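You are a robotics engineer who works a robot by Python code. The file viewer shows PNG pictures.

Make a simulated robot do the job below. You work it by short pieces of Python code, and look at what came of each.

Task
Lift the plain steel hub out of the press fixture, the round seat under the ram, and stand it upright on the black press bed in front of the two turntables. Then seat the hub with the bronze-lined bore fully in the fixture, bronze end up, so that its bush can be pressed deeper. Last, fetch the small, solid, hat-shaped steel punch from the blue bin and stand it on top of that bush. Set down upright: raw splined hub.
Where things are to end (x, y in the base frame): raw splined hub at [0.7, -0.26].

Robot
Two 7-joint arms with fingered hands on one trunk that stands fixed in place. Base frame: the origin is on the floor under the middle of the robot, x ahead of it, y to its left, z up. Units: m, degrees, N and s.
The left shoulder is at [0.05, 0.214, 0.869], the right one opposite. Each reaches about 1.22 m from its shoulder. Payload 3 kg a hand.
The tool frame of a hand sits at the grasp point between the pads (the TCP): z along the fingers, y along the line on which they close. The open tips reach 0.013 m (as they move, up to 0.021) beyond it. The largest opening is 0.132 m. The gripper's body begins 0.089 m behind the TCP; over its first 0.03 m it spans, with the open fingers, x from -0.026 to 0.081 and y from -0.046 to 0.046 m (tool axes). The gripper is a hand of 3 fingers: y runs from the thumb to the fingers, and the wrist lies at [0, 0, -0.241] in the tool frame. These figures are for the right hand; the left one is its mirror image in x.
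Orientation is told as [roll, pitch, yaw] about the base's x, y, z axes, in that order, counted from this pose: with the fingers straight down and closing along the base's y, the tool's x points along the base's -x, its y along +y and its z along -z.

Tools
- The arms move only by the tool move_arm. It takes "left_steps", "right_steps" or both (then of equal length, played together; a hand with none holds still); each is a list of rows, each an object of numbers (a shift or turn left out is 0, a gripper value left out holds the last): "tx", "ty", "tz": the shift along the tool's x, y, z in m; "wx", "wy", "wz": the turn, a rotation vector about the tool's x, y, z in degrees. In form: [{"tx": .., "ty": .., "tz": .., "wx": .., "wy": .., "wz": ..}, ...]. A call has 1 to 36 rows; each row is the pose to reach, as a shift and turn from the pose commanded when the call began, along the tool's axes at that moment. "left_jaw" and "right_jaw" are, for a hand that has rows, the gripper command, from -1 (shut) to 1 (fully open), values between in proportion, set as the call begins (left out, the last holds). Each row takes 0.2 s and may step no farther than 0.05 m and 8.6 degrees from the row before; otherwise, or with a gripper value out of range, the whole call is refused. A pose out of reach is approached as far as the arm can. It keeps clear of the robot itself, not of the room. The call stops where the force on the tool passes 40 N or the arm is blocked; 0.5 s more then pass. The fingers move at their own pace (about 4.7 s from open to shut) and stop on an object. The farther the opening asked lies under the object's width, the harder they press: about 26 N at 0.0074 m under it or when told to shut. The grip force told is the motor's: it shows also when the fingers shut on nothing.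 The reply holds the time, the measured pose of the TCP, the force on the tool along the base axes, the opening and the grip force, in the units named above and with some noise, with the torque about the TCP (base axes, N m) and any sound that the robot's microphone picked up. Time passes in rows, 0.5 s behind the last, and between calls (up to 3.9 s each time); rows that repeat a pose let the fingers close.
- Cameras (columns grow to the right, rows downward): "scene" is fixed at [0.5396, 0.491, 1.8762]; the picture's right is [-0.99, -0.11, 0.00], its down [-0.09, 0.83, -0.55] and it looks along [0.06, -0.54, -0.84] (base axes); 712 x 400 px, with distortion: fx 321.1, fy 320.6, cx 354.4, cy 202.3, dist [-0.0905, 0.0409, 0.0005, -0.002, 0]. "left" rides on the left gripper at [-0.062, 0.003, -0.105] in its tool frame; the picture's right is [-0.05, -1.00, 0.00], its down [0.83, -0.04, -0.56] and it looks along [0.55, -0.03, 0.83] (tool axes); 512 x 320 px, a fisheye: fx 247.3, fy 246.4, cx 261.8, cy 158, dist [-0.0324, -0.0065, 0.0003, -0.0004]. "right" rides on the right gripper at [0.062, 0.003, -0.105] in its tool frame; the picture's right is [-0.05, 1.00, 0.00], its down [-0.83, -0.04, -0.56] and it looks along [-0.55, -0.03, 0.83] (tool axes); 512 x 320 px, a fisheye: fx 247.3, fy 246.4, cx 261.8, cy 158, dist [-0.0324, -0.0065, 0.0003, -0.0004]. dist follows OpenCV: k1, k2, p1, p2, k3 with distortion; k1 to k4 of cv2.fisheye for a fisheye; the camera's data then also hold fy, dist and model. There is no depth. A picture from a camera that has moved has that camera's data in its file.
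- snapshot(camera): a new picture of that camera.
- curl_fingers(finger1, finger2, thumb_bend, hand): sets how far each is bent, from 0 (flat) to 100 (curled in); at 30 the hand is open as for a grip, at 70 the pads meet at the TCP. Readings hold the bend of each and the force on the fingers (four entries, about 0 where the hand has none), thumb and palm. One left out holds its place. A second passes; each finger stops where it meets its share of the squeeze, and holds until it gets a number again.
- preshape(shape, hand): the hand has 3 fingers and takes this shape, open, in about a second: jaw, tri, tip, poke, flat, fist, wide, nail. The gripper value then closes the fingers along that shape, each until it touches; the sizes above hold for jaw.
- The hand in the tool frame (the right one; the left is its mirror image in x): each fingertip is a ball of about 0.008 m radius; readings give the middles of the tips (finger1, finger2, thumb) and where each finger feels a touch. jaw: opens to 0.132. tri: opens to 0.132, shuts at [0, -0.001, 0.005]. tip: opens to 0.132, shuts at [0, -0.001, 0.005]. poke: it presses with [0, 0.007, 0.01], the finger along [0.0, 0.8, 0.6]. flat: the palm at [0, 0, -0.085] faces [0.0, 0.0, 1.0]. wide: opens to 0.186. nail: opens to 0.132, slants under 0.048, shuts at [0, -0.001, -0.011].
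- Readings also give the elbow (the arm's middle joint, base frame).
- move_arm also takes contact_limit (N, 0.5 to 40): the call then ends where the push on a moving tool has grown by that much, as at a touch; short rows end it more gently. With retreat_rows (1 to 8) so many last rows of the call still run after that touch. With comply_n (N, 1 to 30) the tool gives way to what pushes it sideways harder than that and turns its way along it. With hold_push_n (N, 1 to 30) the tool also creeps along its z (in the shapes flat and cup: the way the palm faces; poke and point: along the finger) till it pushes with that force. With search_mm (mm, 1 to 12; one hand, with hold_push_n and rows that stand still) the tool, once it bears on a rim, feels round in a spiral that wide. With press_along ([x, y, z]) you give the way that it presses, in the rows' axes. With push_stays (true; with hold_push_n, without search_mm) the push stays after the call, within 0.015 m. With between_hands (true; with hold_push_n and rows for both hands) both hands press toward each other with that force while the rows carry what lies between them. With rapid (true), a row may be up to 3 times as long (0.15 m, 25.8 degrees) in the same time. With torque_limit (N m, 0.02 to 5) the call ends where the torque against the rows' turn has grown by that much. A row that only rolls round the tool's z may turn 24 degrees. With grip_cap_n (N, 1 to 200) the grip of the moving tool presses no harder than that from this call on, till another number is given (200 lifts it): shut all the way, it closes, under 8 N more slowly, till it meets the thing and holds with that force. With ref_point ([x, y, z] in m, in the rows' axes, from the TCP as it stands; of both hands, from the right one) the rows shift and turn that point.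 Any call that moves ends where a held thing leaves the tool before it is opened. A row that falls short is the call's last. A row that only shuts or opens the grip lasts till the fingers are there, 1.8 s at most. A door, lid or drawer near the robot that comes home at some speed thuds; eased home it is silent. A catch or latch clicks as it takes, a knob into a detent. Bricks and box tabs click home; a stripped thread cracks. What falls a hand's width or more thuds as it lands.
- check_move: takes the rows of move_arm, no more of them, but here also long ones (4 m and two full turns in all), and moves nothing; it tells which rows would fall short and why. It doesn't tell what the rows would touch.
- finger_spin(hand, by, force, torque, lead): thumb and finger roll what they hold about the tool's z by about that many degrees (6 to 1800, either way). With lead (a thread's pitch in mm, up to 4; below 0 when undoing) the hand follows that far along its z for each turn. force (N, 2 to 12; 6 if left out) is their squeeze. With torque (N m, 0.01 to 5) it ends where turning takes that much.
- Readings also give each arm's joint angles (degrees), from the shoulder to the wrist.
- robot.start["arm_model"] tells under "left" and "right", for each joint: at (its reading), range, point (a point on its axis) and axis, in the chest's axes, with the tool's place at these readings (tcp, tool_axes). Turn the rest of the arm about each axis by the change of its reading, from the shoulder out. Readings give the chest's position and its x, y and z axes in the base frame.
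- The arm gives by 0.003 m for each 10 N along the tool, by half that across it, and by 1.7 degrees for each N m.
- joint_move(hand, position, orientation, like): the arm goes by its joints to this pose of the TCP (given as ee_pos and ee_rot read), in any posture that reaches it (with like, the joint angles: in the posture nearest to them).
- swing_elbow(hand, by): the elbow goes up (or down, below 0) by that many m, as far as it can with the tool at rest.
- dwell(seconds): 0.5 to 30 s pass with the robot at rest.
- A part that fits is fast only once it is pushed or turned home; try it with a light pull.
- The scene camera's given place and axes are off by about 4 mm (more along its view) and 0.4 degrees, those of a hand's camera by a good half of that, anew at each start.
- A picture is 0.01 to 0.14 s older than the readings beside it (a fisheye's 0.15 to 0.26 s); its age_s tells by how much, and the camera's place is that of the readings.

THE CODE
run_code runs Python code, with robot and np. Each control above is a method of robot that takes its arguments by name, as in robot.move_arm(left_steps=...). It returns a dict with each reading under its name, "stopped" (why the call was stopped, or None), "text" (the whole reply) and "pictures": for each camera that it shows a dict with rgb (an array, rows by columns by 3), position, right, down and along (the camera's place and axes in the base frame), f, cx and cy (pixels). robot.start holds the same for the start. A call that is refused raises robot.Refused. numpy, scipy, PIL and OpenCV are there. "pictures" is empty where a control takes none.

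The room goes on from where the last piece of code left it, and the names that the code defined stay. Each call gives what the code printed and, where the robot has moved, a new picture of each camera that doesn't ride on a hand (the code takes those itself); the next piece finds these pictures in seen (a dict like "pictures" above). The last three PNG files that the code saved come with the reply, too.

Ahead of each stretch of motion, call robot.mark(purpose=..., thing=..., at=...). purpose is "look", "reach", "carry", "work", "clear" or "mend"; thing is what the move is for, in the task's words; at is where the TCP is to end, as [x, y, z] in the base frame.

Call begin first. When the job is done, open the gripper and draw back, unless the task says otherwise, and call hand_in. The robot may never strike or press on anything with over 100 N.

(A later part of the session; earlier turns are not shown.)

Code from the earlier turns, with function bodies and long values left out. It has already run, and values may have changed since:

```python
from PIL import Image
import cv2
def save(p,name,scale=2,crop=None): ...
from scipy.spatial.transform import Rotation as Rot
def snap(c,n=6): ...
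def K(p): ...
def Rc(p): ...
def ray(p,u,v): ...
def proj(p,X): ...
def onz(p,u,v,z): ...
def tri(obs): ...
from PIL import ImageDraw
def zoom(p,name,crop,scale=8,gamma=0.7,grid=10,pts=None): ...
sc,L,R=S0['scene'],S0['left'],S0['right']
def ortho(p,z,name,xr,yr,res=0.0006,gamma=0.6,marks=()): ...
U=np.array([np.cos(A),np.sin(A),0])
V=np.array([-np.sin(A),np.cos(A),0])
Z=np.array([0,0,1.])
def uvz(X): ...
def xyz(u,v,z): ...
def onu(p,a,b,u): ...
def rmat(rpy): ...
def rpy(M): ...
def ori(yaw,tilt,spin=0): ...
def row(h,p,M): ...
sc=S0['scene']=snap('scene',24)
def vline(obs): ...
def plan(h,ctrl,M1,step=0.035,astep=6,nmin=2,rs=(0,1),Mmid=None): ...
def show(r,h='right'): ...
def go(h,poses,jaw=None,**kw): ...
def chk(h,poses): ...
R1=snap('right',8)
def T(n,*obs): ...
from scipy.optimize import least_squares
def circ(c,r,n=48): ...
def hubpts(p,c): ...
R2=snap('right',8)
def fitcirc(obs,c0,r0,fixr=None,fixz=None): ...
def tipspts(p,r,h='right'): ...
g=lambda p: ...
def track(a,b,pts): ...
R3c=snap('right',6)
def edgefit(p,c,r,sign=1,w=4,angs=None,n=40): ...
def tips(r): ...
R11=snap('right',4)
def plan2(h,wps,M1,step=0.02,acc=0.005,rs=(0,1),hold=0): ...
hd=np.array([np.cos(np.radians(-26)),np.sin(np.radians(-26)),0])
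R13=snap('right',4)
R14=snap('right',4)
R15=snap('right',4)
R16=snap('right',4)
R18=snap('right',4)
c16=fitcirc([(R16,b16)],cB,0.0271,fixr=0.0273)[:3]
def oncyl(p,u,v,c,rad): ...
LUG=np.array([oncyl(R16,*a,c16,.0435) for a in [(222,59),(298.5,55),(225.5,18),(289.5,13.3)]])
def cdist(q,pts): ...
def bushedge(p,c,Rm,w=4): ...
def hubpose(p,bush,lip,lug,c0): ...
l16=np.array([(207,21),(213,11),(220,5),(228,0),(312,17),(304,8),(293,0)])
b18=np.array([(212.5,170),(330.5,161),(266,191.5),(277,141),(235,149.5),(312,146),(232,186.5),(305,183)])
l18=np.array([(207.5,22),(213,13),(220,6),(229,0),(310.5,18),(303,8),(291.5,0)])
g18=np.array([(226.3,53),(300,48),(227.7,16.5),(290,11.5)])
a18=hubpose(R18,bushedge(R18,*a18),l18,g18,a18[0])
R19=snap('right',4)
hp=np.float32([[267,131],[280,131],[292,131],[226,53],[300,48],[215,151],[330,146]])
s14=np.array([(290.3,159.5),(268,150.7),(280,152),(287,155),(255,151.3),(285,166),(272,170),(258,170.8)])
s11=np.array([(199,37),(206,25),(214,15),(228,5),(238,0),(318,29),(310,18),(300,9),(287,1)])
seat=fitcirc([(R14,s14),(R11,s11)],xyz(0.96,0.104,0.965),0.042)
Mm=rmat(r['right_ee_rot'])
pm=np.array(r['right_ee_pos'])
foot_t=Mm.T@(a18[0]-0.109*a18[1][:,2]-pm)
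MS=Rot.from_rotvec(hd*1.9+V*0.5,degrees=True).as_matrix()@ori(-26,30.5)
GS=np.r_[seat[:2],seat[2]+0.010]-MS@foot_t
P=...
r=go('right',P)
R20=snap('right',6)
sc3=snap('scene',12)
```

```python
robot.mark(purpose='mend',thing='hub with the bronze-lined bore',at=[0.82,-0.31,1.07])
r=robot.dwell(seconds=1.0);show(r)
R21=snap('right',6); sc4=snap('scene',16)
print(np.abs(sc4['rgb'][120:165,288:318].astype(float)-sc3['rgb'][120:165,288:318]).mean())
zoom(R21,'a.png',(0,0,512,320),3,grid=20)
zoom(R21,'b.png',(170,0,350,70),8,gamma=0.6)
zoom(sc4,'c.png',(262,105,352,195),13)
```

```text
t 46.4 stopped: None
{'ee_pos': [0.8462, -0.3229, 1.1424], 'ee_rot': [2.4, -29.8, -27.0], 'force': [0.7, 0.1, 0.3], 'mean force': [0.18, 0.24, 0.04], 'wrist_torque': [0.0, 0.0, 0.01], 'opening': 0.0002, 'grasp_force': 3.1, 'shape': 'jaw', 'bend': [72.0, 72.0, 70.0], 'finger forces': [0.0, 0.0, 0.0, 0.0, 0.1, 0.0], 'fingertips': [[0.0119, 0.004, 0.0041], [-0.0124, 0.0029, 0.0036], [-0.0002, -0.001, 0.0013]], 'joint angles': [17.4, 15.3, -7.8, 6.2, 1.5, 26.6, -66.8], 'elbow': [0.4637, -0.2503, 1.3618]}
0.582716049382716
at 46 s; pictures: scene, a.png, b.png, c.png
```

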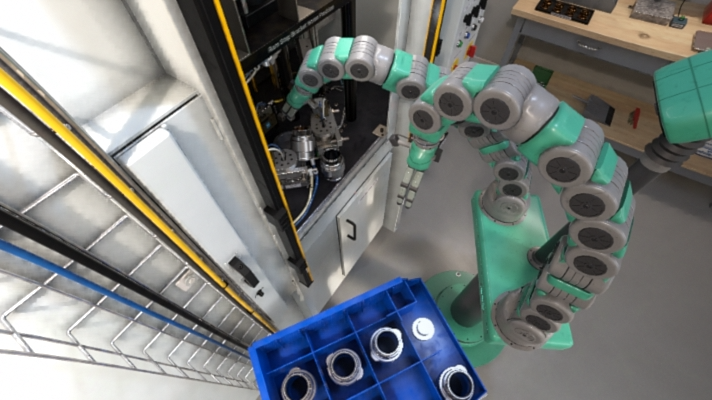

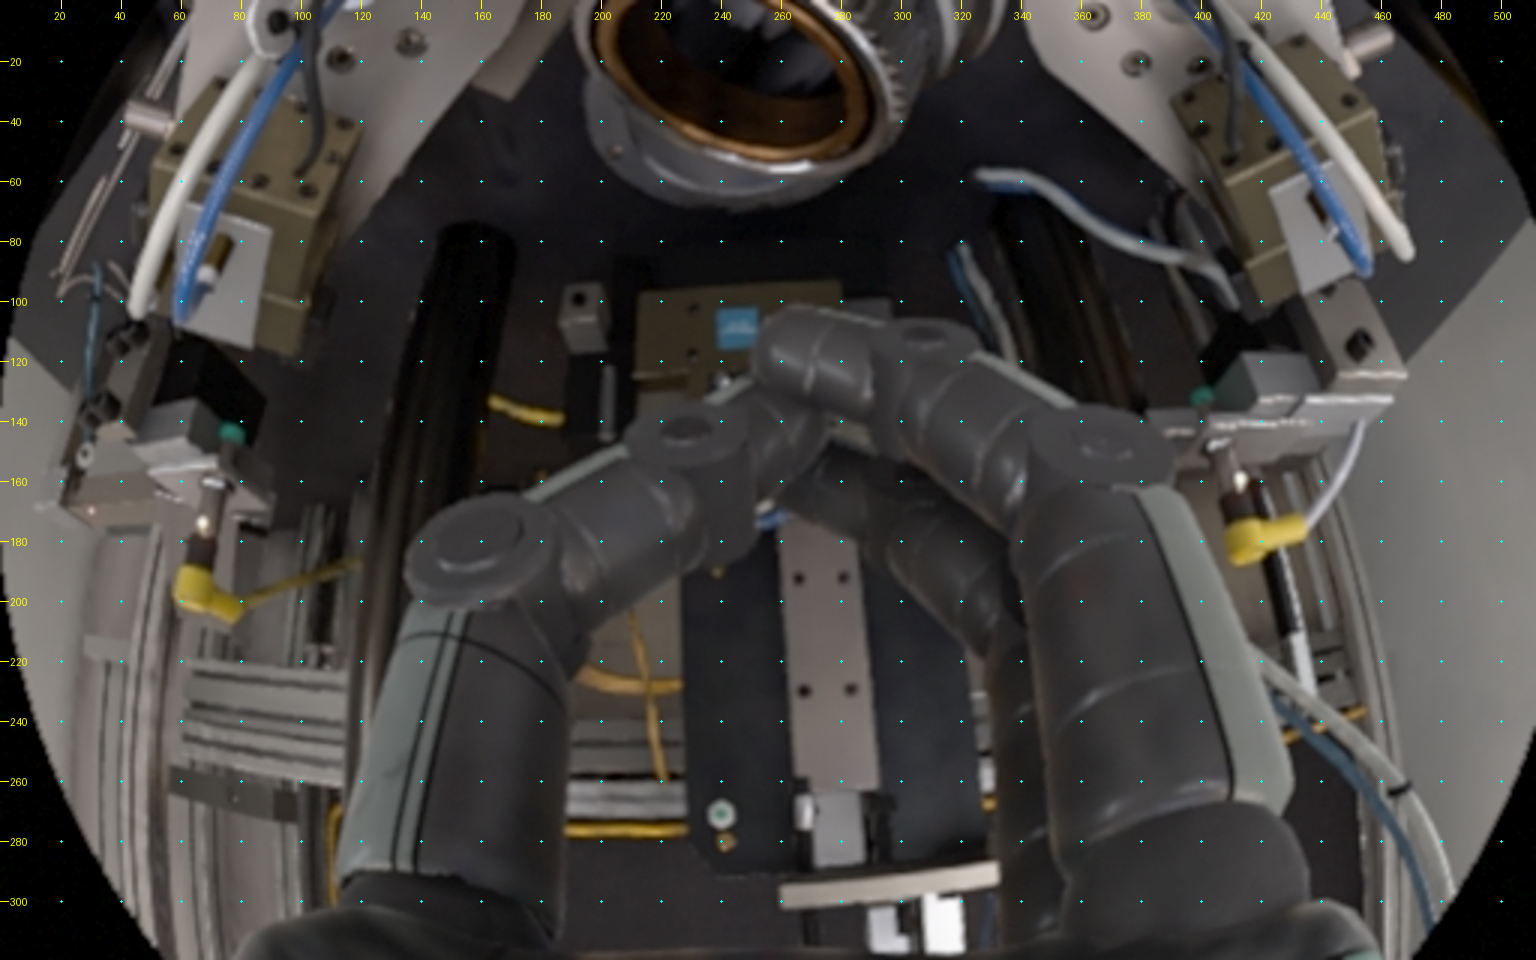

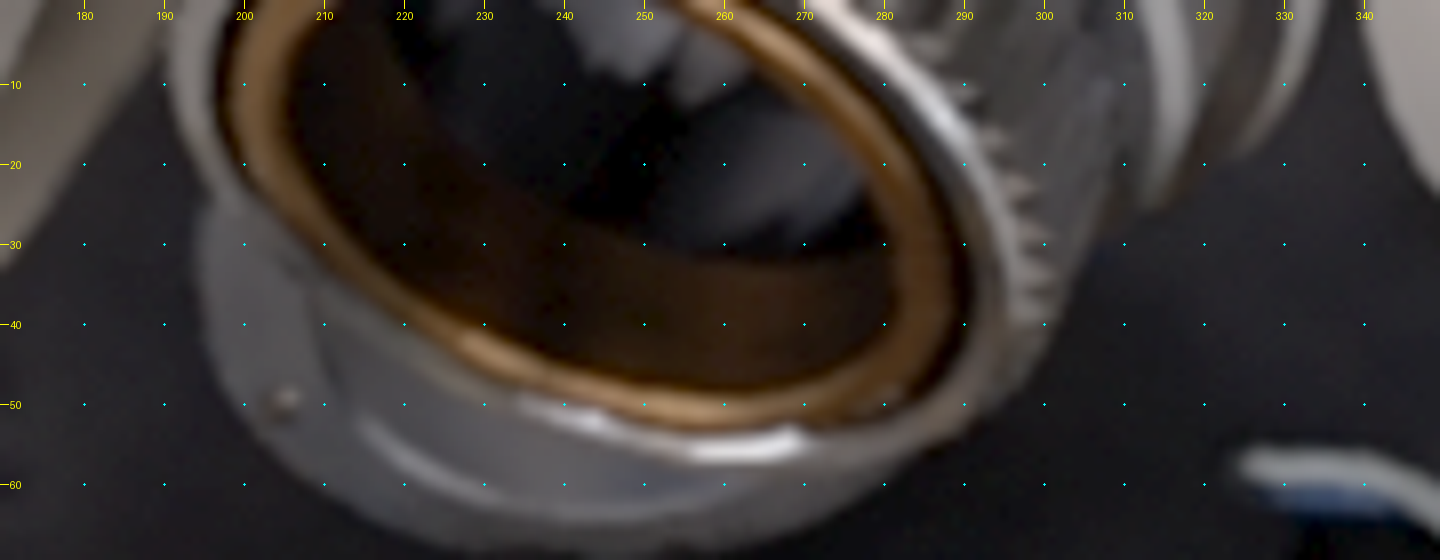

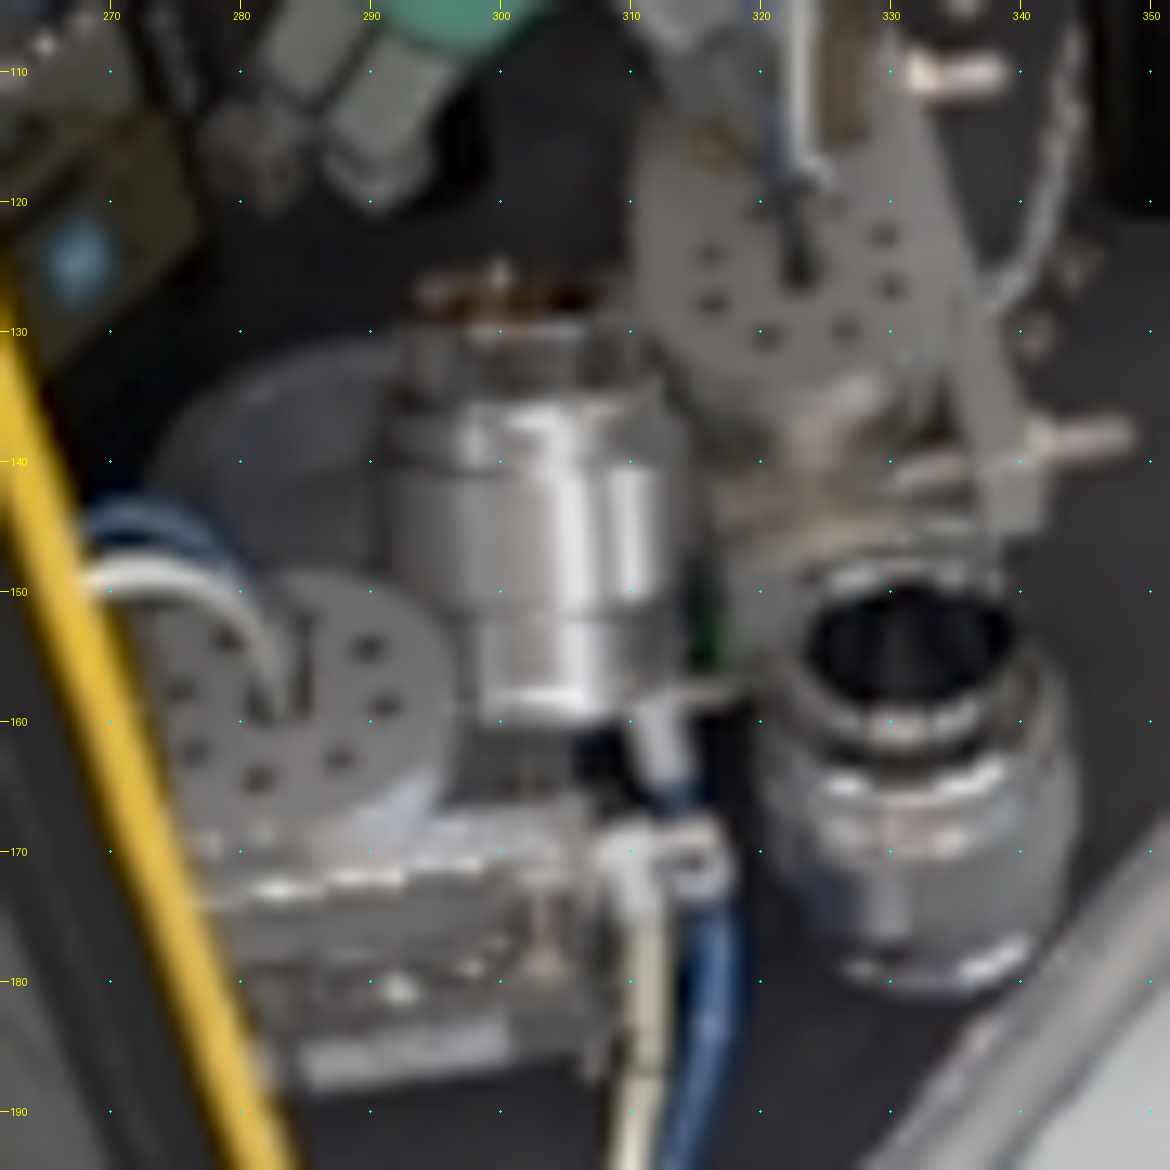

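```python
b21=np.array([(198.3,12),(201,0),(204,25),(218,38),(238,49),(260,53),(278,50),(288.5,37),(286,23),(275,8),(265,0)])
def frame(ax):
    ax=ax/np.linalg.norm(ax); return Rot.align_vectors([ax],[[0,0,1]])[0].as_matrix()
def fitpose(obs,c0,ax0,ptobs=()):
    def res(x):
        Rm=frame(np.r_[x[3:],1.]);o=[]
        for p,dz,rad,pts in obs: o+=cdist(proj(p,x[:3]+circ([0,0,dz],rad,720)@Rm.T),np.array(pts))
        for p,dz,uv in ptobs: o+=list(2*(proj(p,x[:3]+dz*Rm[:,2])[0]-uv))
        return o
    s=least_squares(lambda y:res(y-3),np.r_[c0,ax0[:2]/ax0[2]]+3,diff_step=1e-6,loss='soft_l1');x=s.x-3;Rm=frame(np.r_[x[3:],1.])
    print('top',x[:3],uvz(x[:3]),'axis',Rm[:,2],uvz(Rm[:,2]),'lean %.1f dir %.1f'%(np.degrees(np.arccos(Rm[2,2])),np.degrees(np.arctan2(Rm[1,2],Rm[0,2]))),'foot',uvz(x[:3]-0.109*Rm[:,2]),'rms %.2f'%np.sqrt(np.mean(s.fun**2)));return x[:3],Rm
cD,RD=fitpose([(R21,0,0.0273,b21)],xyz(0.88,0.1,1.08),xyz(0.3,-0.45,0.8),[(sc4,0,(301.3,127.8)),(sc4,-0.109,(302.5,159.5))])
PROF=[(0,0.032),(-0.02,0.0375),(-0.038,0.0435),(-0.074,0.0435),(-0.103,0.04)]
def hubdraw(p,c,Rm): return np.vstack([proj(p,c+circ([0,0,dz],rad,40)@Rm.T) for dz,rad in PROF])
zoom(sc4,'c.png',(272,105,342,175),13,pts=hubdraw(sc4,cD,RD))
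zoom(R21,'b.png',(170,0,350,70),8,gamma=0.6,pts=hubdraw(R21,cD,RD))
```

```text
top [ 0.8167 -0.3167  1.0789] [0.8698 0.1038 1.0789] axis [ 0.0182 -0.4786  0.8778] [ 0.2408 -0.414   0.8778] lean 28.6 dir -87.8 foot [0.8435 0.1489 0.9832] rms 1.54
at 46 s; pictures: c.png, b.png
```

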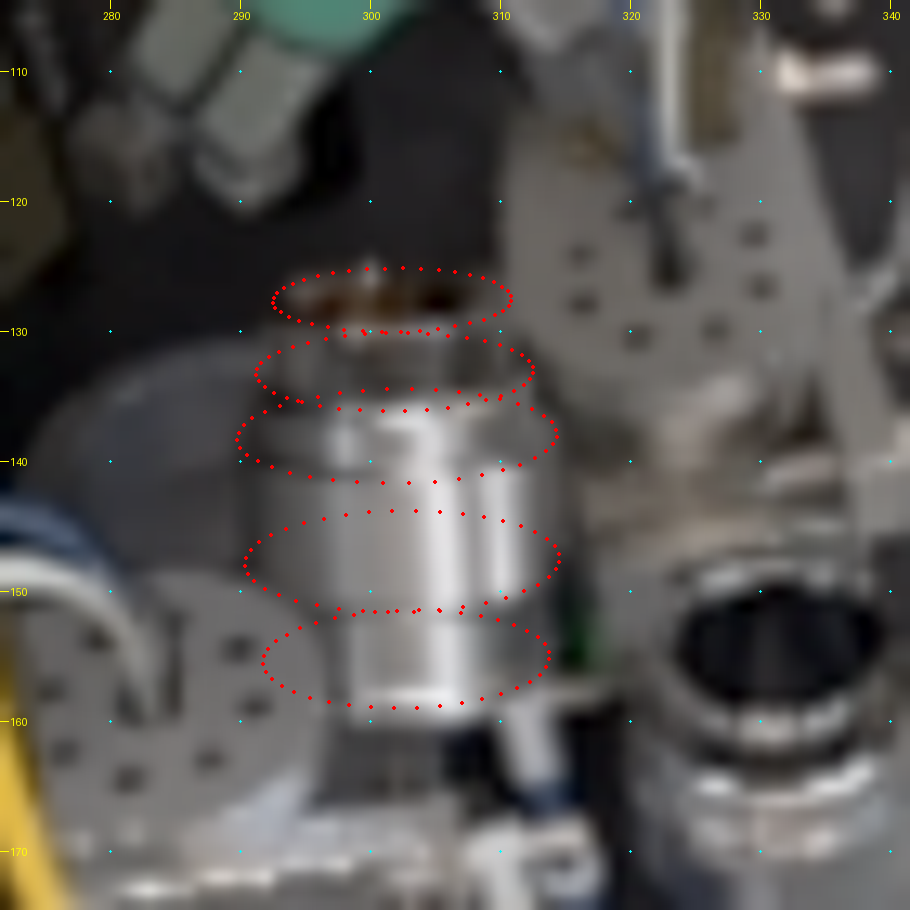

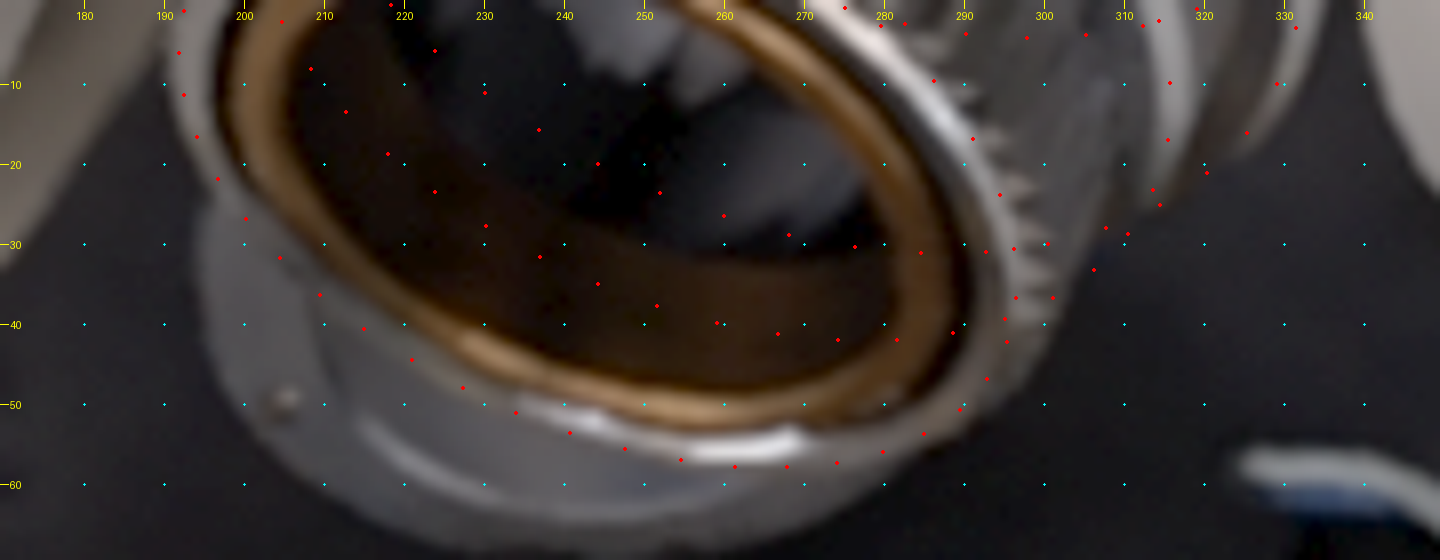

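```python
def orthouv(p,z,name,ur,vr,res=0.0003,gamma=0.6,pts=()):
    us=np.arange(ur[1],ur[0],-res); vs=np.arange(vr[1],vr[0],-res)
    A_,B_=np.meshgrid(us,vs,indexing='ij'); X=A_.ravel()[:,None]*U+B_.ravel()[:,None]*V+z*Z
    uv=proj(p,X).astype(np.float32)
    a=cv2.remap((255*(p['rgb']/255.)**gamma).astype(np.uint8),uv[:,0].reshape(A_.shape),uv[:,1].reshape(A_.shape),cv2.INTER_CUBIC)
    im=Image.fromarray(a);d=ImageDraw.Draw(im)
    for x in np.arange(np.ceil(ur[0]*50)/50,ur[1],.02):
        d.text((2,(ur[1]-x)/res-5),'%.2f'%x,fill=(255,255,0))
        for y in np.arange(np.ceil(vr[0]*50)/50,vr[1],.02):
            u,v=(vr[1]-y)/res,(ur[1]-x)/res; d.ellipse([u-1,v-1,u+1,v+1],fill=(0,255,255)); d.text((u-12,2),'%.2f'%y,fill=(255,255,0))
    for x,y in pts:
        u,v=(vr[1]-y)/res,(ur[1]-x)/res; d.ellipse([u-2,v-2,u+2,v+2],fill=(255,0,0))
    im.save(name)
orthouv(R2,1.033,'a.png',(0.74,1.04),(-0.1,0.32))
orthouv(R1,1.033,'b.png',(0.74,1.04),(-0.1,0.32))
orthouv(sc,1.033,'c.png',(0.74,1.04),(-0.1,0.32))
camT=dict(R2);camT.update(position=np.array([0.062,0.0045,-0.105]),right=np.array([-0.052,0.9986,0]),down=np.array([-0.83,-0.043,-0.556]),along=np.array([-0.555,-0.029,0.831]))
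def onx(u,v,x): d=ray(camT,u,v);return camT['position']+d*(x-0.062)/d[0]
for n,f,t in [('0.132',[(412,120),(430,161)],[(116,152),(108,197)]),('0.10',[(402,118),(436,161)],[(128,152),(96,199)]),('0.085',[(394,117),(437,160)],[(141,150),(98,198)]),('0',[(308,112),(367,148)],[(227,143),(160,180)])]:
    print(n,[onx(*a,0.022) for a in f],[onx(*a,0.011) for a in t])
T('block corner',(R14,248.5,167.5),(R13,243,217),(R1,274.5,108))
T('block corner2',(R14,238,165),(R13,232,215),(R1,270,104))
T('block far',(R2,168,41),(R3c,109.5,65),(R21,169.5,33.5))
T('left housing corner',(R14,302.5,134),(R1,307,93))
T('left housing corner2',(R14,360,106),(R1,337,82))
T('right housing',(R14,248,129),(R1,281,85))
T('rail corner',(R1,249,69),(R15,402,109),(R,362,196.5))
T('hose end',(R1,196,146),(R15,277,247),(R,314.5,263))
T('hose ring',(R2,72,30.5),(R21,92,7),(R14,180,214))
T('olive corner',(R2,114,55),(R21,119,39))
T('olive top corner',(R2,99,95),(R21,103,74))
```

```text
0.132 [array([ 0.022 ,  0.0673, -0.0206]), array([ 0.022 ,  0.0568, -0.0511])] [array([ 0.011 , -0.0681, -0.018 ]), array([ 0.011 , -0.0543, -0.0499])]
0.10 [array([ 0.022 ,  0.0628, -0.0187]), array([ 0.022 ,  0.0595, -0.0513])] [array([ 0.011 , -0.0603, -0.0188]), array([ 0.011 , -0.0598, -0.0513])]
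0.085 [array([ 0.022 ,  0.059 , -0.0179]), array([ 0.022 ,  0.0603, -0.0508])] [array([ 0.011 , -0.0533, -0.0178]), array([ 0.011 , -0.0591, -0.0507])]
0 [array([ 0.022 ,  0.0213, -0.0126]), array([ 0.022 ,  0.0361, -0.042 ])] [array([ 0.011 , -0.0128, -0.0162]), array([ 0.011 , -0.035 , -0.0401])]
block corner [ 0.7964 -0.3287  1.0187] uvz [0.8575 0.0836 1.0187] [[0.4, 1.7], [-0.5, -1.0], [0.1, -0.5]]
block corner2 [ 0.782  -0.3323  1.0189] uvz [0.8465 0.0737 1.0189] [[0.9, 0.9], [-1.6, -0.9], [0.3, -0.0]]
block far [ 0.8208 -0.3956  1.0152] uvz [0.9105 0.0361 1.0152] [[1.2, -1.2], [-0.7, 1.1], [-0.7, 0.5]]
left housing corner [ 0.8169 -0.2678  0.9852] uvz [0.8471 0.1471 0.9852] [[0.5, 0.5], [-0.3, -0.3]]
left housing corner2 [ 0.8406 -0.1994  0.9557] uvz [0.8358 0.2186 0.9557] [[-3.4, 0.6], [2.1, -0.1]]
right housing [ 0.7582 -0.3043  0.998 ] uvz [0.8123 0.0873 0.998 ] [[0.9, 1.7], [-0.4, -1.0]]
rail corner [ 0.6825 -0.3318  1.0143] uvz [0.7584 0.0275 1.0143] [[0.3, -1.1], [2.7, -0.8], [-1.1, 1.3]]
hose end [ 0.7549 -0.4679  1.0876] uvz [ 0.8861 -0.0587  1.0876] [[-0.8, -0.6], [1.9, -0.4], [-0.1, 0.7]]
hose ring [ 0.7476 -0.3827  1.0707] uvz [0.8397 0.0131 1.0707] [[0.9, -1.5], [-0.2, 0.7], [-0.3, 0.4]]
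olive corner [ 0.7837 -0.4032  1.0535] uvz [0.8812 0.0119 1.0535] [[-1.3, -0.3], [1.2, 0.4]]
olive top corner [ 0.7896 -0.4212  1.0749] uvz [ 0.8949 -0.0012  1.0749] [[-1.0, -0.2], [0.9, 0.3]]
at 46 s; pictures: a.png, b.png, c.png
```

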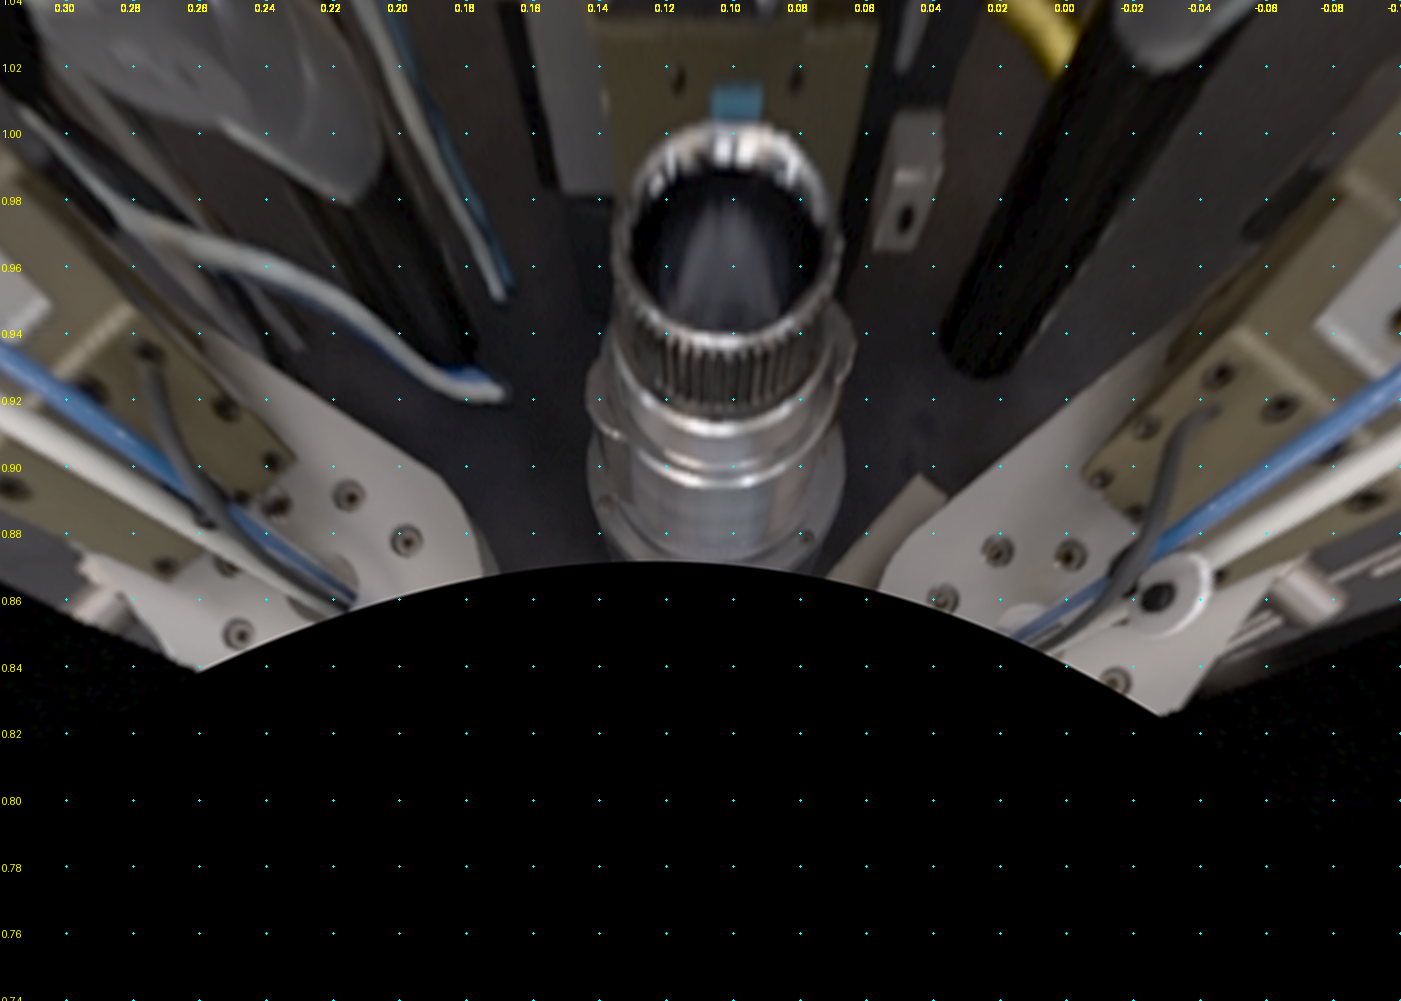

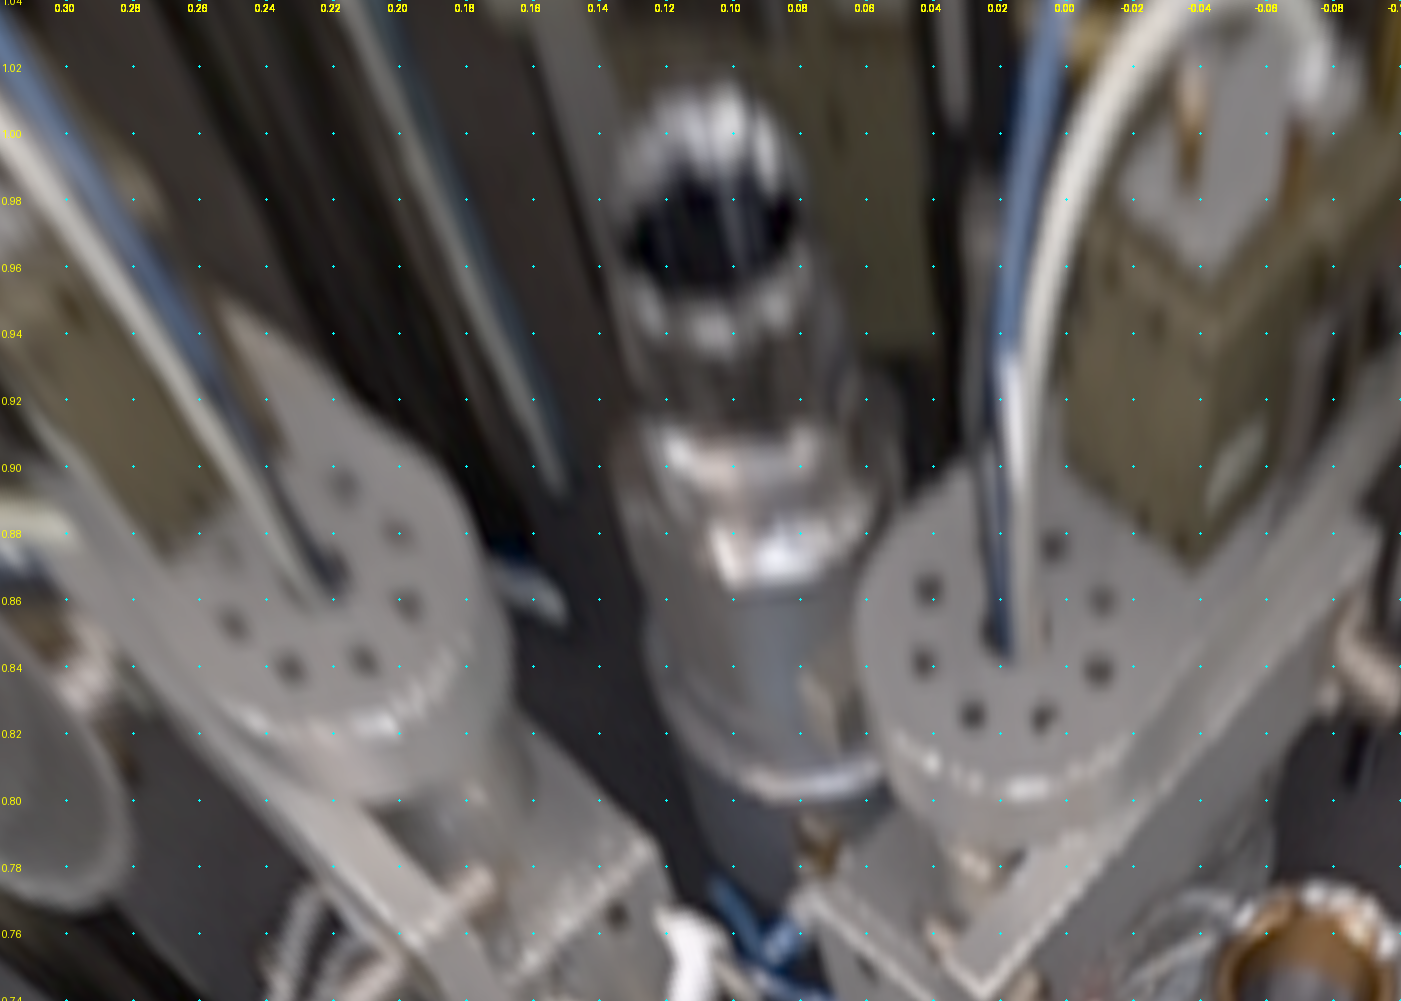

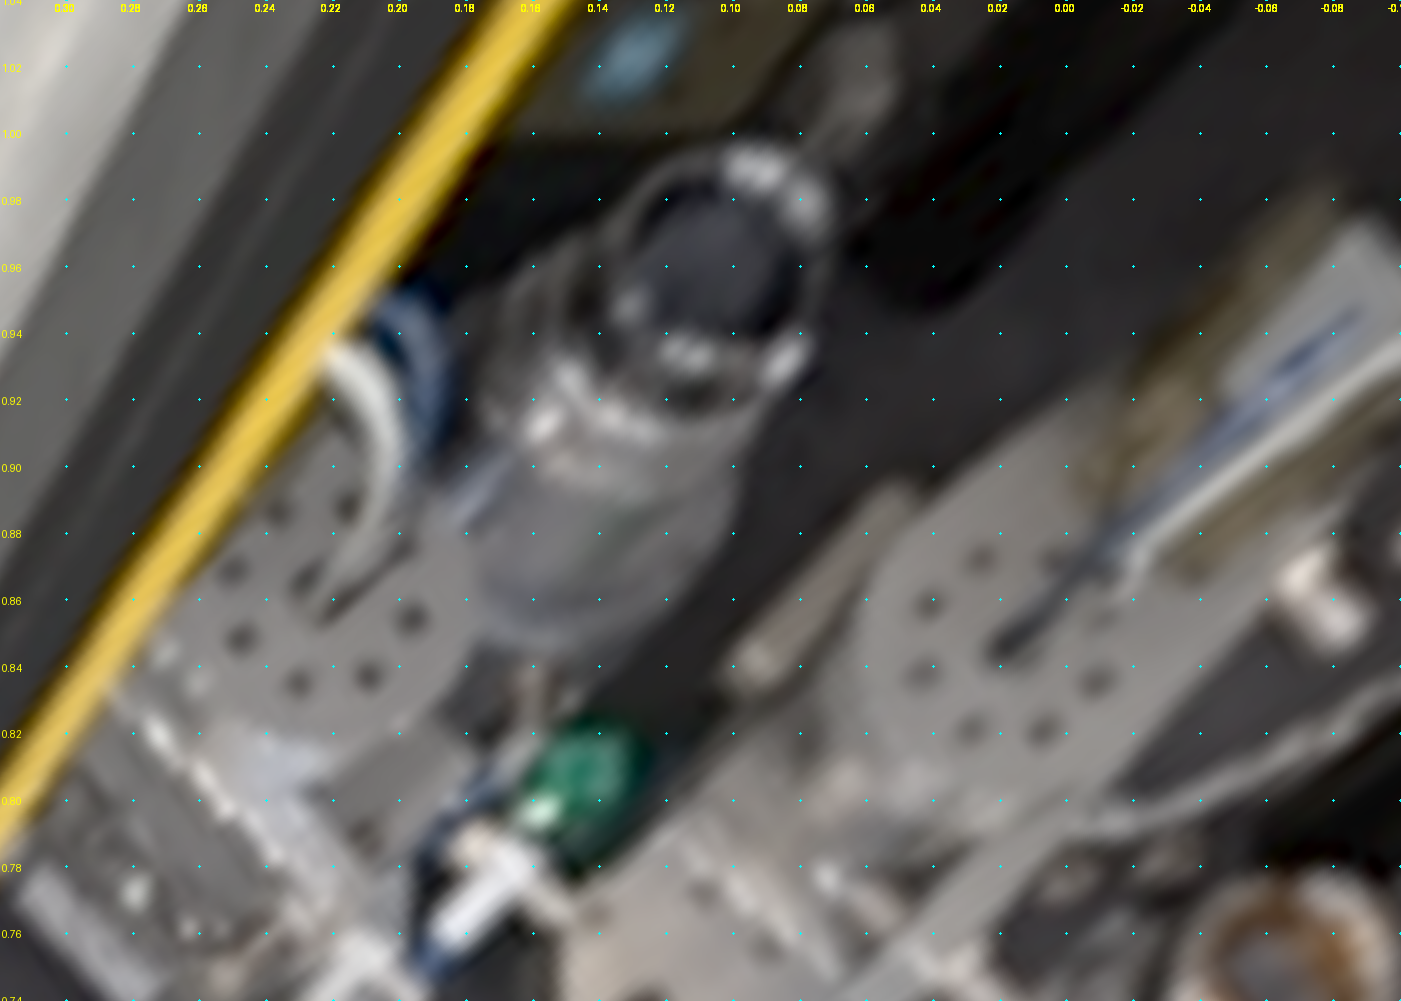

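```python
def sd_poly(P,poly):
    poly=np.array(poly);d=np.full(len(P),9.);sg=[]
    for a,b in zip(poly,np.roll(poly,-1,0)):
        e=b-a;w=P-a;t=np.clip(w@e/(e@e),0,1);d=np.minimum(d,np.linalg.norm(w-t[:,None]*e,axis=1));sg.append(e[0]*w[:,1]-e[1]*w[:,0])
    sg=np.array(sg);ins=(sg>0).all(0)|(sg<0).all(0);return np.where(ins,-d,d)
def ext(d,z,z0,z1):
    dz=np.maximum(z-z1,z0-z);return np.minimum(np.maximum(d,dz),0)+np.hypot(np.maximum(d,0),np.maximum(dz,0))
def caps(P,pts,rad):
    pts=np.array(pts);d=np.full(len(P),9.)
    for a,b in zip(pts[:-1],pts[1:]):
        e=b-a;w=P-a;t=np.clip(w@e/(e@e),0,1);d=np.minimum(d,np.linalg.norm(w-t[:,None]*e,axis=1))
    return d-rad
def side(P):
    q=P[:,:2];z=P[:,2]
    return dict(disc=ext(np.linalg.norm(q-[0.847,0.016],axis=1)-0.046,z,0.9,1.034),tail=ext(sd_poly(q,[(0.882,0.046),(0.96,-0.053),(0.92,-0.095),(0.815,-0.016)]),z,0.9,1.034),
      box=ext(sd_poly(q,[(0.892,0.004),(0.862,-0.034),(0.91,-0.078),(0.942,-0.04)]),z,0.9,1.078),hose=caps(P,[(0.845,0.016,1.03),(0.842,0.012,1.072),(0.868,-0.022,1.103),(0.89,-0.055,1.088)],0.012),
      block=caps(P,[(0.854,0.077,1.012),(0.904,0.034,1.010)],0.009),hous=ext(sd_poly(q,[(0.826,0.093),(0.762,0.03),(0.91,-0.095),(0.965,-0.035)]),z,0.9,0.992),rail=caps(P,[(0.765,0.03,1.005),(0.9,-0.09,1.005)],0.012))
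ml=np.array([0.959-0.854,0.104-0.119]);ml/=np.linalg.norm(ml);mn=np.array([-ml[1],ml[0]])
def env(X):
    P=np.c_[X@U,X@V,X[:,2]];q=P[:,:2];z=P[:,2]
    Pm=P.copy();Pm[:,:2]=q-2*((q-[0.959,0.104])@mn)[:,None]*mn
    d={'R'+k:v for k,v in side(P).items()};d.update({'L'+k:v for k,v in side(Pm).items()})
    d['Ldisc']=ext(np.linalg.norm(q-[0.863,0.221],axis=1)-0.046,z,0.9,1.034)
    rr=np.linalg.norm(q-[0.739,0.106],axis=1);d['raw']=np.minimum(ext(rr-0.036,z,0.9,1.025),ext(rr-0.053,z,0.9,0.99))
    d['fit']=caps(P,[(0.8126,0.134,0.984),(0.775,0.167,0.967)],0.012)
    rs=np.linalg.norm(q-[0.959,0.104],axis=1);d['seat']=ext(rs-0.061,z,0.9,0.965);d['ram']=np.minimum(ext(rs-0.028,z,1.30,1.6),ext(rs-0.06,z,1.345,1.6))
    d['beam']=ext(0.835-P[:,0],z,1.39,1.6);d['col']=np.linalg.norm(q-[0.868,-0.184],axis=1)-0.028;d['back']=ext(1.05-P[:,0],z,0.9,1.6)
    d['post']=sd_poly(q,[(0.55,-0.19),(0.69,-0.178),(0.69,-0.25),(0.55,-0.25)])
    return d
def handpts(op):
    yt=op/2+0.009;o=[]
    for x,s in [(0.012,1),(-0.012,1),(0,-1)]:
        J=np.array([(0.035,-0.095,0.012),(0.059,-0.051,0.012),(0.059+(yt-0.051)*0.4,-0.019,0.0105),(yt,0.005,0.0085)])
        for a,b in zip(J[:-1],J[1:]):
            for t in np.linspace(0,1,5): c=a+(b-a)*t;o.append((x,s*c[0],c[1],c[2]))
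    for y in [-0.018,0,0.018]:
        for z in [-0.112,-0.135]: o.append((0,y,z,0.03))
    for z in [-0.19,-0.22,-0.24]: o.append((0,0,z,0.05))
    for y in [-0.01,0.016]:
        for x,z in [(0.069,-0.101),(0.069,-0.12),(0.05,-0.101),(0.05,-0.13)]: o.append((x,y,z,0.012))
    return np.array(o)
def clear(p,M,op,extra=None):
    H=handpts(op)
    if extra is not None: H=np.vstack([H,extra])
    d=env(p+H[:,:3]@M.T);k=min(d,key=lambda k:(d[k]-H[:,3]).min());i=np.argmin(d[k]-H[:,3]);return round(float((d[k]-H[:,3]).min()),4),k,H[i,:3].round(3).tolist()
def graspM(ax,phi,al):
    y=np.cos(np.radians(phi))*U+np.sin(np.radians(phi))*V; y=frame(ax)@y
    z=Rot.from_rotvec(y*al,degrees=True).apply(-ax); return np.c_[np.cross(y,z),y,z]
def reach(p,M): return robot.check_move(right_steps=[row('right',p,M)])['text'].split('\n')[0]
ax=RD[:,2];res=[]
for phi in range(-180,180,15):
    s='%4d '%phi
    for al in range(-75,76,15):
        M=graspM(ax,phi,al);p=cD-0.056*ax-0.0045*M[:,2];c=clear(p,M,0.108);w=p-0.241*M[:,2]
        dist=np.linalg.norm(w[:2]-[0.05,-0.214]); s+='%4d/%2d '%(c[0]*1000,dist*100)
    print(s)
```

```text
-180  -62/71  -47/73  -54/74  -19/76  -16/77    3/79   -9/81    0/83   21/85   10/86  -20/88 
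-165  -72/77  -59/78  -43/79  -19/79  -12/79   11/79   -2/79   14/80   12/80   11/81   -4/82 
-150  -58/83  -47/83  -38/83  -16/82   -1/80    9/79    9/77    9/76    9/76    8/76    3/76 
-135  -34/88  -26/88  -20/87  -12/85   -7/82    0/79    3/76    3/73    3/71    3/70    2/70 
-120  -63/93  -57/92  -38/90  -17/87  -14/83  -11/79   -8/75   -3/71    0/67    0/65    2/64 
-105  -89/97  -81/95  -57/93  -20/89  -13/84  -13/79  -14/73  -12/68   -9/64   -6/61   -5/59 
 -90 -100/99  -90/98  -65/94  -25/90  -17/85  -17/79  -14/73  -15/67  -14/62  -13/58  -11/55 
 -75  -95/100  -86/99  -62/95  -23/91  -14/85  -12/79  -15/72  -16/66  -17/61  -16/56  -17/53 
 -60  -76/100  -69/98  -47/95  -13/90   -7/85  -11/79  -15/73  -17/67  -22/61  -25/57  -23/54 
 -45  -42/99  -38/97  -22/94    4/89    5/84    3/79   -2/73  -11/68  -21/63  -28/59  -28/56 
 -30  -32/96  -20/94   -3/91    6/88   -2/83   20/79   12/74  -11/70  -33/66  -29/63  -42/60 
 -15  -24/93  -19/91  -10/88   -3/85   -8/82   30/79   19/76  -19/73  -40/70  -37/67  -51/65 
   0  -20/88  -20/86   -8/85    0/83   -9/81   21/79   19/77  -19/76  -54/74  -36/73  -62/71 
  15  -10/82    4/81    6/80    6/80   -2/79   10/79   13/79   -8/79  -41/79  -59/78  -72/77 
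  30   -6/76   -2/76    0/76    2/76    4/77    5/79    7/80   -2/82  -38/83  -47/83  -58/83 
  45   -6/70   -3/70   -1/71   -1/73    0/76    2/79    3/82   -3/85  -11/87  -22/88  -25/88 
  60   -7/64   -4/65   -2/67    0/71    1/75   -3/79   -7/83  -12/87  -38/90  -57/92  -63/93 
  75    0/59    0/61   -1/64   -6/68   -9/73  -12/79  -12/84  -20/89  -57/93  -81/95  -89/97 
  90  -17/55   -8/58  -12/62  -13/67  -12/73  -13/79  -12/85  -25/90  -65/94  -90/98 -100/99 
 105  -31/53  -17/56  -15/61  -16/66  -16/72  -14/79  -11/85  -23/91  -62/95  -86/99  -95/100 
 120  -34/54  -22/57  -16/61  -10/67   -5/73    0/79    3/85  -13/90  -47/95  -69/98  -76/100 
 135  -29/56  -21/59  -19/63   -3/68    8/73   15/79    5/84    4/89  -22/94  -38/97  -42/99 
 150  -42/60  -29/63  -33/66  -11/70  -15/74    5/79   -2/83    6/88   10/91    2/94  -16/96 
 165  -51/65  -43/67  -40/70  -19/73  -16/76    6/79   -8/82   -3/85   31/88   11/91  -24/93
at 46 s; pictures: none, as the robot has not moved
```

```python
import time
t0=time.time()
for phi,als in [(-165,[30,45,60]),(-155,[30,45,60,75]),(-145,[30,45,60,75]),(-135,[30,45,60]),(-120,[45,60,75]),(-45,[15,20,25]),(-30,[15,20,25]),(-15,[15,20]),(30,[-30,-45,-60]),(45,[-30,-45,-60]),(60,[-30,-45]),(135,[-15,-20,-30])]:
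    for al in als:
        M=graspM(ax,phi,al);p=cD-0.052*ax-0.0045*M[:,2]
        print(phi,al,clear(p,M,0.104),'tilt %.0f hd %.0f'%(np.degrees(np.arccos(-M[2,2])),np.degrees(np.arctan2(M[1,2],M[0,2]))),reach(p,M).replace('right hand would fall short: row 1 (row 1:','')[:150])
print(time.time()-t0)
```

```text
-165 30 (0.0118, 'ram', [0.0, 0.0, -0.24]) tilt 8 hd -174  joint 6 at its end (1 is at the shoulder); short by 0.057 m and 57.0 degrees; no clear posture reaches the last pose from here; it does with the tool
-165 45 (0.0164, 'raw', [-0.012, 0.061, 0.005]) tilt 19 hd -123  joint 6 at its end (1 is at the shoulder); short by 0.075 m and 77.0 degrees; no clear posture reaches the last pose from here; it does with the tool
-165 60 (0.015, 'raw', [-0.012, 0.061, 0.005]) tilt 33 hd -112  joint 6 at its end (1 is at the shoulder); short by 0.084 m and 91.0 degrees; no clear posture reaches the last pose from here; it does with the tool
-155 30 (0.015, 'Lblock', [0.0, -0.061, 0.005]) tilt 3 hd -151  joint 6 at its end (1 is at the shoulder); short by 0.042 m and 45.0 degrees; no clear posture reaches the last pose from here; it does with the tool
-155 45 (0.0149, 'raw', [-0.012, 0.061, 0.005]) tilt 17 hd -101  joint 6 at its end (1 is at the shoulder); short by 0.057 m and 64.0 degrees; no clear posture reaches the last pose from here; it does with the tool
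-155 60 (0.0142, 'raw', [-0.012, 0.062, -0.001]) tilt 32 hd -96  joint 6 at its end (1 is at the shoulder); short by 0.077 m and 87.0 degrees; no clear posture reaches the last pose from here; it does with the tool
-155 75 (0.0069, 'Lhose', [0.0, -0.047, -0.073]) tilt 47 hd -95  joint 6 at its end (1 is at the shoulder); short by 0.09 m and 103.0 degrees; no clear posture reaches the last pose from here; it does with the tool
-145 30 (0.0121, 'Lblock', [0.0, -0.061, 0.005]) tilt 3 hd -26  joint 6 at its end (1 is at the shoulder); short by 0.022 m and 25.0 degrees; no clear posture reaches the last pose from here; it does with the tool
-145 45 (0.0122, 'Lblock', [0.0, -0.061, 0.005]) tilt 17 hd -76  joint 6, 7 at its end (1 is at the shoulder); short by 0.014 m and 17.0 degrees; another posture of the arm reaches the last pose)
-145 60 (0.0107, 'Ltail', [0.0, -0.062, -0.007]) tilt 32 hd -80  joint 6 at its end (1 is at the shoulder); short by 0.054 m and 62.0 degrees; another posture of the arm reaches the last pose)
-145 75 (0.0073, 'Ltail', [0.0, -0.062, -0.013]) tilt 47 hd -81  joint 6 at its end (1 is at the shoulder); short by 0.078 m and 94.0 degrees; another posture of the arm reaches the last pose)
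-135 30 (0.0072, 'Ltail', [0.0, -0.061, 0.005]) tilt 7 hd -2  joint 6, 7 at its end (1 is at the shoulder); short by 0.017 m and 19.0 degrees; another posture of the arm reaches the last pose)
-135 45 (0.0073, 'Ltail', [0.0, -0.061, 0.005]) tilt 19 hd -53  joint 6, 7 at its end (1 is at the shoulder); short by 0.014 m and 17.0 degrees; another posture of the arm reaches the last pose)
-135 60 (0.0074, 'Ltail', [0.0, -0.061, 0.005]) tilt 33 hd -64  joint 7 at its end (1 is at the shoulder); short by 0.01 m and 13.0 degrees; another posture of the arm reaches the last pose)
-120 45 (-0.0005, 'Rdisc', [0.012, 0.062, -0.007]) tilt 24 hd -27  joint 7 at its end (1 is at the shoulder); short by 0.019 m and 23.0 degrees; another posture of the arm reaches the last pose)
-120 60 (0.0003, 'Rdisc', [0.012, 0.061, 0.005]) tilt 37 hd -42  joint 7 at its end (1 is at the shoulder); short by 0.012 m and 15.0 degrees; another posture of the arm reaches the last pose)
-120 75 (0.0014, 'Rdisc', [0.012, 0.061, 0.005]) tilt 51 hd -50 every row is in reach
-45 15 (-0.0016, 'Rblock', [-0.012, 0.063, -0.019]) tilt 35 hd 67  joint 6 at its end (1 is at the shoulder); short by 0.089 m and 121.0 degrees; another posture of the arm reaches the last pose)
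-45 20 (-0.0036, 'Rblock', [-0.012, 0.063, -0.019]) tilt 38 hd 60  joint 6 at its end (1 is at the shoulder); short by 0.091 m and 122.0 degrees; another posture of the arm reaches the last pose)
-45 25 (-0.0066, 'Rdisc', [-0.012, 0.06, -0.043]) tilt 42 hd 55  joint 6 at its end (1 is at the shoulder); short by 0.09 m and 123.0 degrees; another posture of the arm reaches the last pose)
-30 15 (0.0133, 'Rblock', [-0.012, 0.062, -0.027]) tilt 38 hd 71  joint 6 at its end (1 is at the shoulder); short by 0.091 m and 113.0 degrees; another posture of the arm reaches the last pose)
-30 20 (0.0105, 'Rblock', [-0.012, 0.061, -0.035]) tilt 42 hd 66  joint 6 at its end (1 is at the shoulder); short by 0.091 m and 114.0 degrees; another posture of the arm reaches the last pose)
-30 25 (0.0006, 'Rhose', [0.0, 0.018, -0.135]) tilt 46 hd 62  joint 6 at its end (1 is at the shoulder); short by 0.091 m and 115.0 degrees; another posture of the arm reaches the last pose)
-15 15 (0.0222, 'Rhose', [0.0, 0.0, -0.19]) tilt 40 hd 76  joint 6 at its end (1 is at the shoulder); short by 0.09 m and 102.0 degrees; another posture of the arm reaches the last pose)
-15 20 (0.0085, 'Rhose', [0.0, 0.0, -0.19]) tilt 45 hd 72  joint 6 at its end (1 is at the shoulder); short by 0.092 m and 105.0 degrees; another posture of the arm reaches the last pose)
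30 -30 (0.006, 'Lblock', [0.012, 0.061, 0.005]) tilt 1 hd -92  joint 6 at its end (1 is at the shoulder); short by 0.046 m and 28.0 degrees; no clear posture reaches the last pose from here; it does with the tool
30 -45 (0.0035, 'Lblock', [0.012, 0.061, 0.005]) tilt 16 hd -88  joint 6 at its end (1 is at the shoulder); short by 0.024 m and 14.0 degrees; no clear posture reaches the last pose from here; it does with the tool
30 -60 (0.0011, 'Ltail', [0.012, 0.062, -0.013]) tilt 31 hd -88  joint 6 at its end (1 is at the shoulder); short by 0.006 m and 3.0 degrees; no clear posture reaches the last pose from here; it does with the tool 
45 -30 (0.0018, 'Ldisc', [0.012, 0.061, 0.005]) tilt 7 hd -2 every row is in reach
45 -45 (0.001, 'Ldisc', [0.012, 0.061, 0.005]) tilt 19 hd -53 every row is in reach
45 -60 (-0.0001, 'Ldisc', [0.012, 0.062, -0.001]) tilt 33 hd -64 every row is in reach
60 -30 (0.0038, 'Ldisc', [0.012, 0.061, 0.005]) tilt 15 hd 10 every row is in reach
60 -45 (0.0009, 'Ldisc', [0.012, 0.061, 0.005]) tilt 24 hd -27 every row is in reach
135 -15 (0.0092, 'Rhose', [0.069, -0.01, -0.101]) tilt 35 hd 67 every row is in reach
135 -20 (0.0071, 'Rhose', [0.05, -0.01, -0.101]) tilt 38 hd 60 every row is in reach
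135 -30 (-0.0023, 'Rhose', [0.0, -0.018, -0.112]) tilt 46 hd 50 every row is in reach
18.96410298347473
at 46 s; pictures: scene
```

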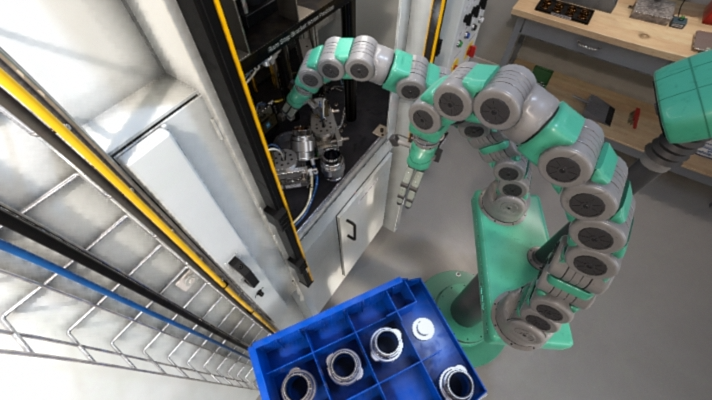

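```python
_env=env
def env(X):
    d=_env(X); d['beam']=ext(0.80-X@U,X[:,2],1.41,1.6); return d
MV=graspM(ax,58,-33)
P=plan2('right',[xyz(0.85,0.113,1.14),xyz(0.805,0.113,1.125)],MV,step=0.008,acc=0.003,rs=(0.25,1),hold=2)
print([clear(p,M,0.1)[:2] for p,M in P]); chk('right',P)
```

```text
[(0.0138, 'beam'), (0.0162, 'beam'), (0.0202, 'beam'), (0.0245, 'beam'), (0.0226, 'beam'), (0.021, 'beam'), (0.0197, 'beam'), (0.0188, 'beam'), (0.0186, 'beam'), (0.0189, 'beam'), (0.0197, 'beam'), (0.021, 'beam'), (0.0223, 'beam'), (0.023, 'beam'), (0.023, 'beam'), (0.023, 'beam')]
16 every row is in reach
right fingertips at the last pose, as now bent (base frame): [[0.762, -0.266, 1.12], [0.773, -0.287, 1.123], [0.762, -0.279, 1.121]]
at 46 s; pictures: scene
```

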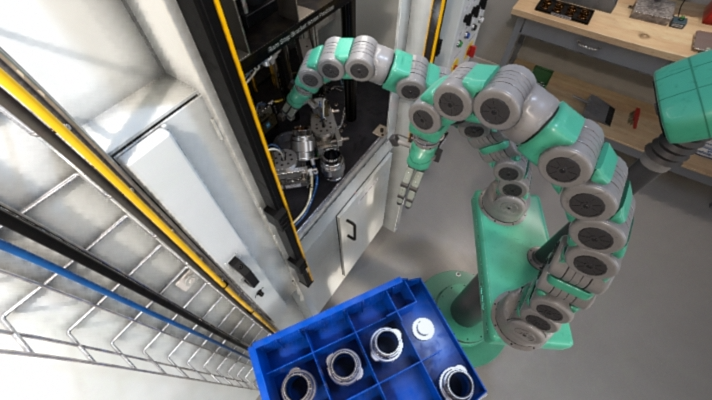

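```python
r=go('right',P+[P[-1]]*2,jaw=0.62)
R22=snap('right',6)
zoom(R22,'a.png',(0,0,512,320),3,grid=20)
zoom(R22,'b.png',(160,20,400,220),6,gamma=0.6,pts=hubdraw(R22,cD,RD))
```

```text
t 50.2 stopped: None
{'ee_pos': [0.7624, -0.2779, 1.1247], 'ee_rot': [13.0, -7.2, -64.3], 'force': [0.5, -0.4, 0.1], 'mean force': [-0.35, 0.01, 0.03], 'wrist_torque': [0.0, -0.04, -0.03], 'opening': 0.1061, 'grasp_force': 0.0, 'shape': 'jaw', 'bend': [38.0, 38.0, 38.0], 'finger forces': [0.0, 0.0, 0.0, 0.1, 0.1, 0.0], 'fingertips': [[0.0113, 0.0604, 0.0063], [-0.0123, 0.0609, 0.0059], [-0.0002, -0.0629, 0.0042]], 'joint angles': [12.5, 13.6, -4.0, 7.9, 6.9, 30.7, -31.7], 'elbow': [0.4411, -0.2508, 1.3904], "joints allow a turn about the tool's z of": [200.0, -140.0]}
  > right joints allow a turn about the tool's z of: [200.0, -140.0]
at 50 s; pictures: scene, a.png, b.png
```

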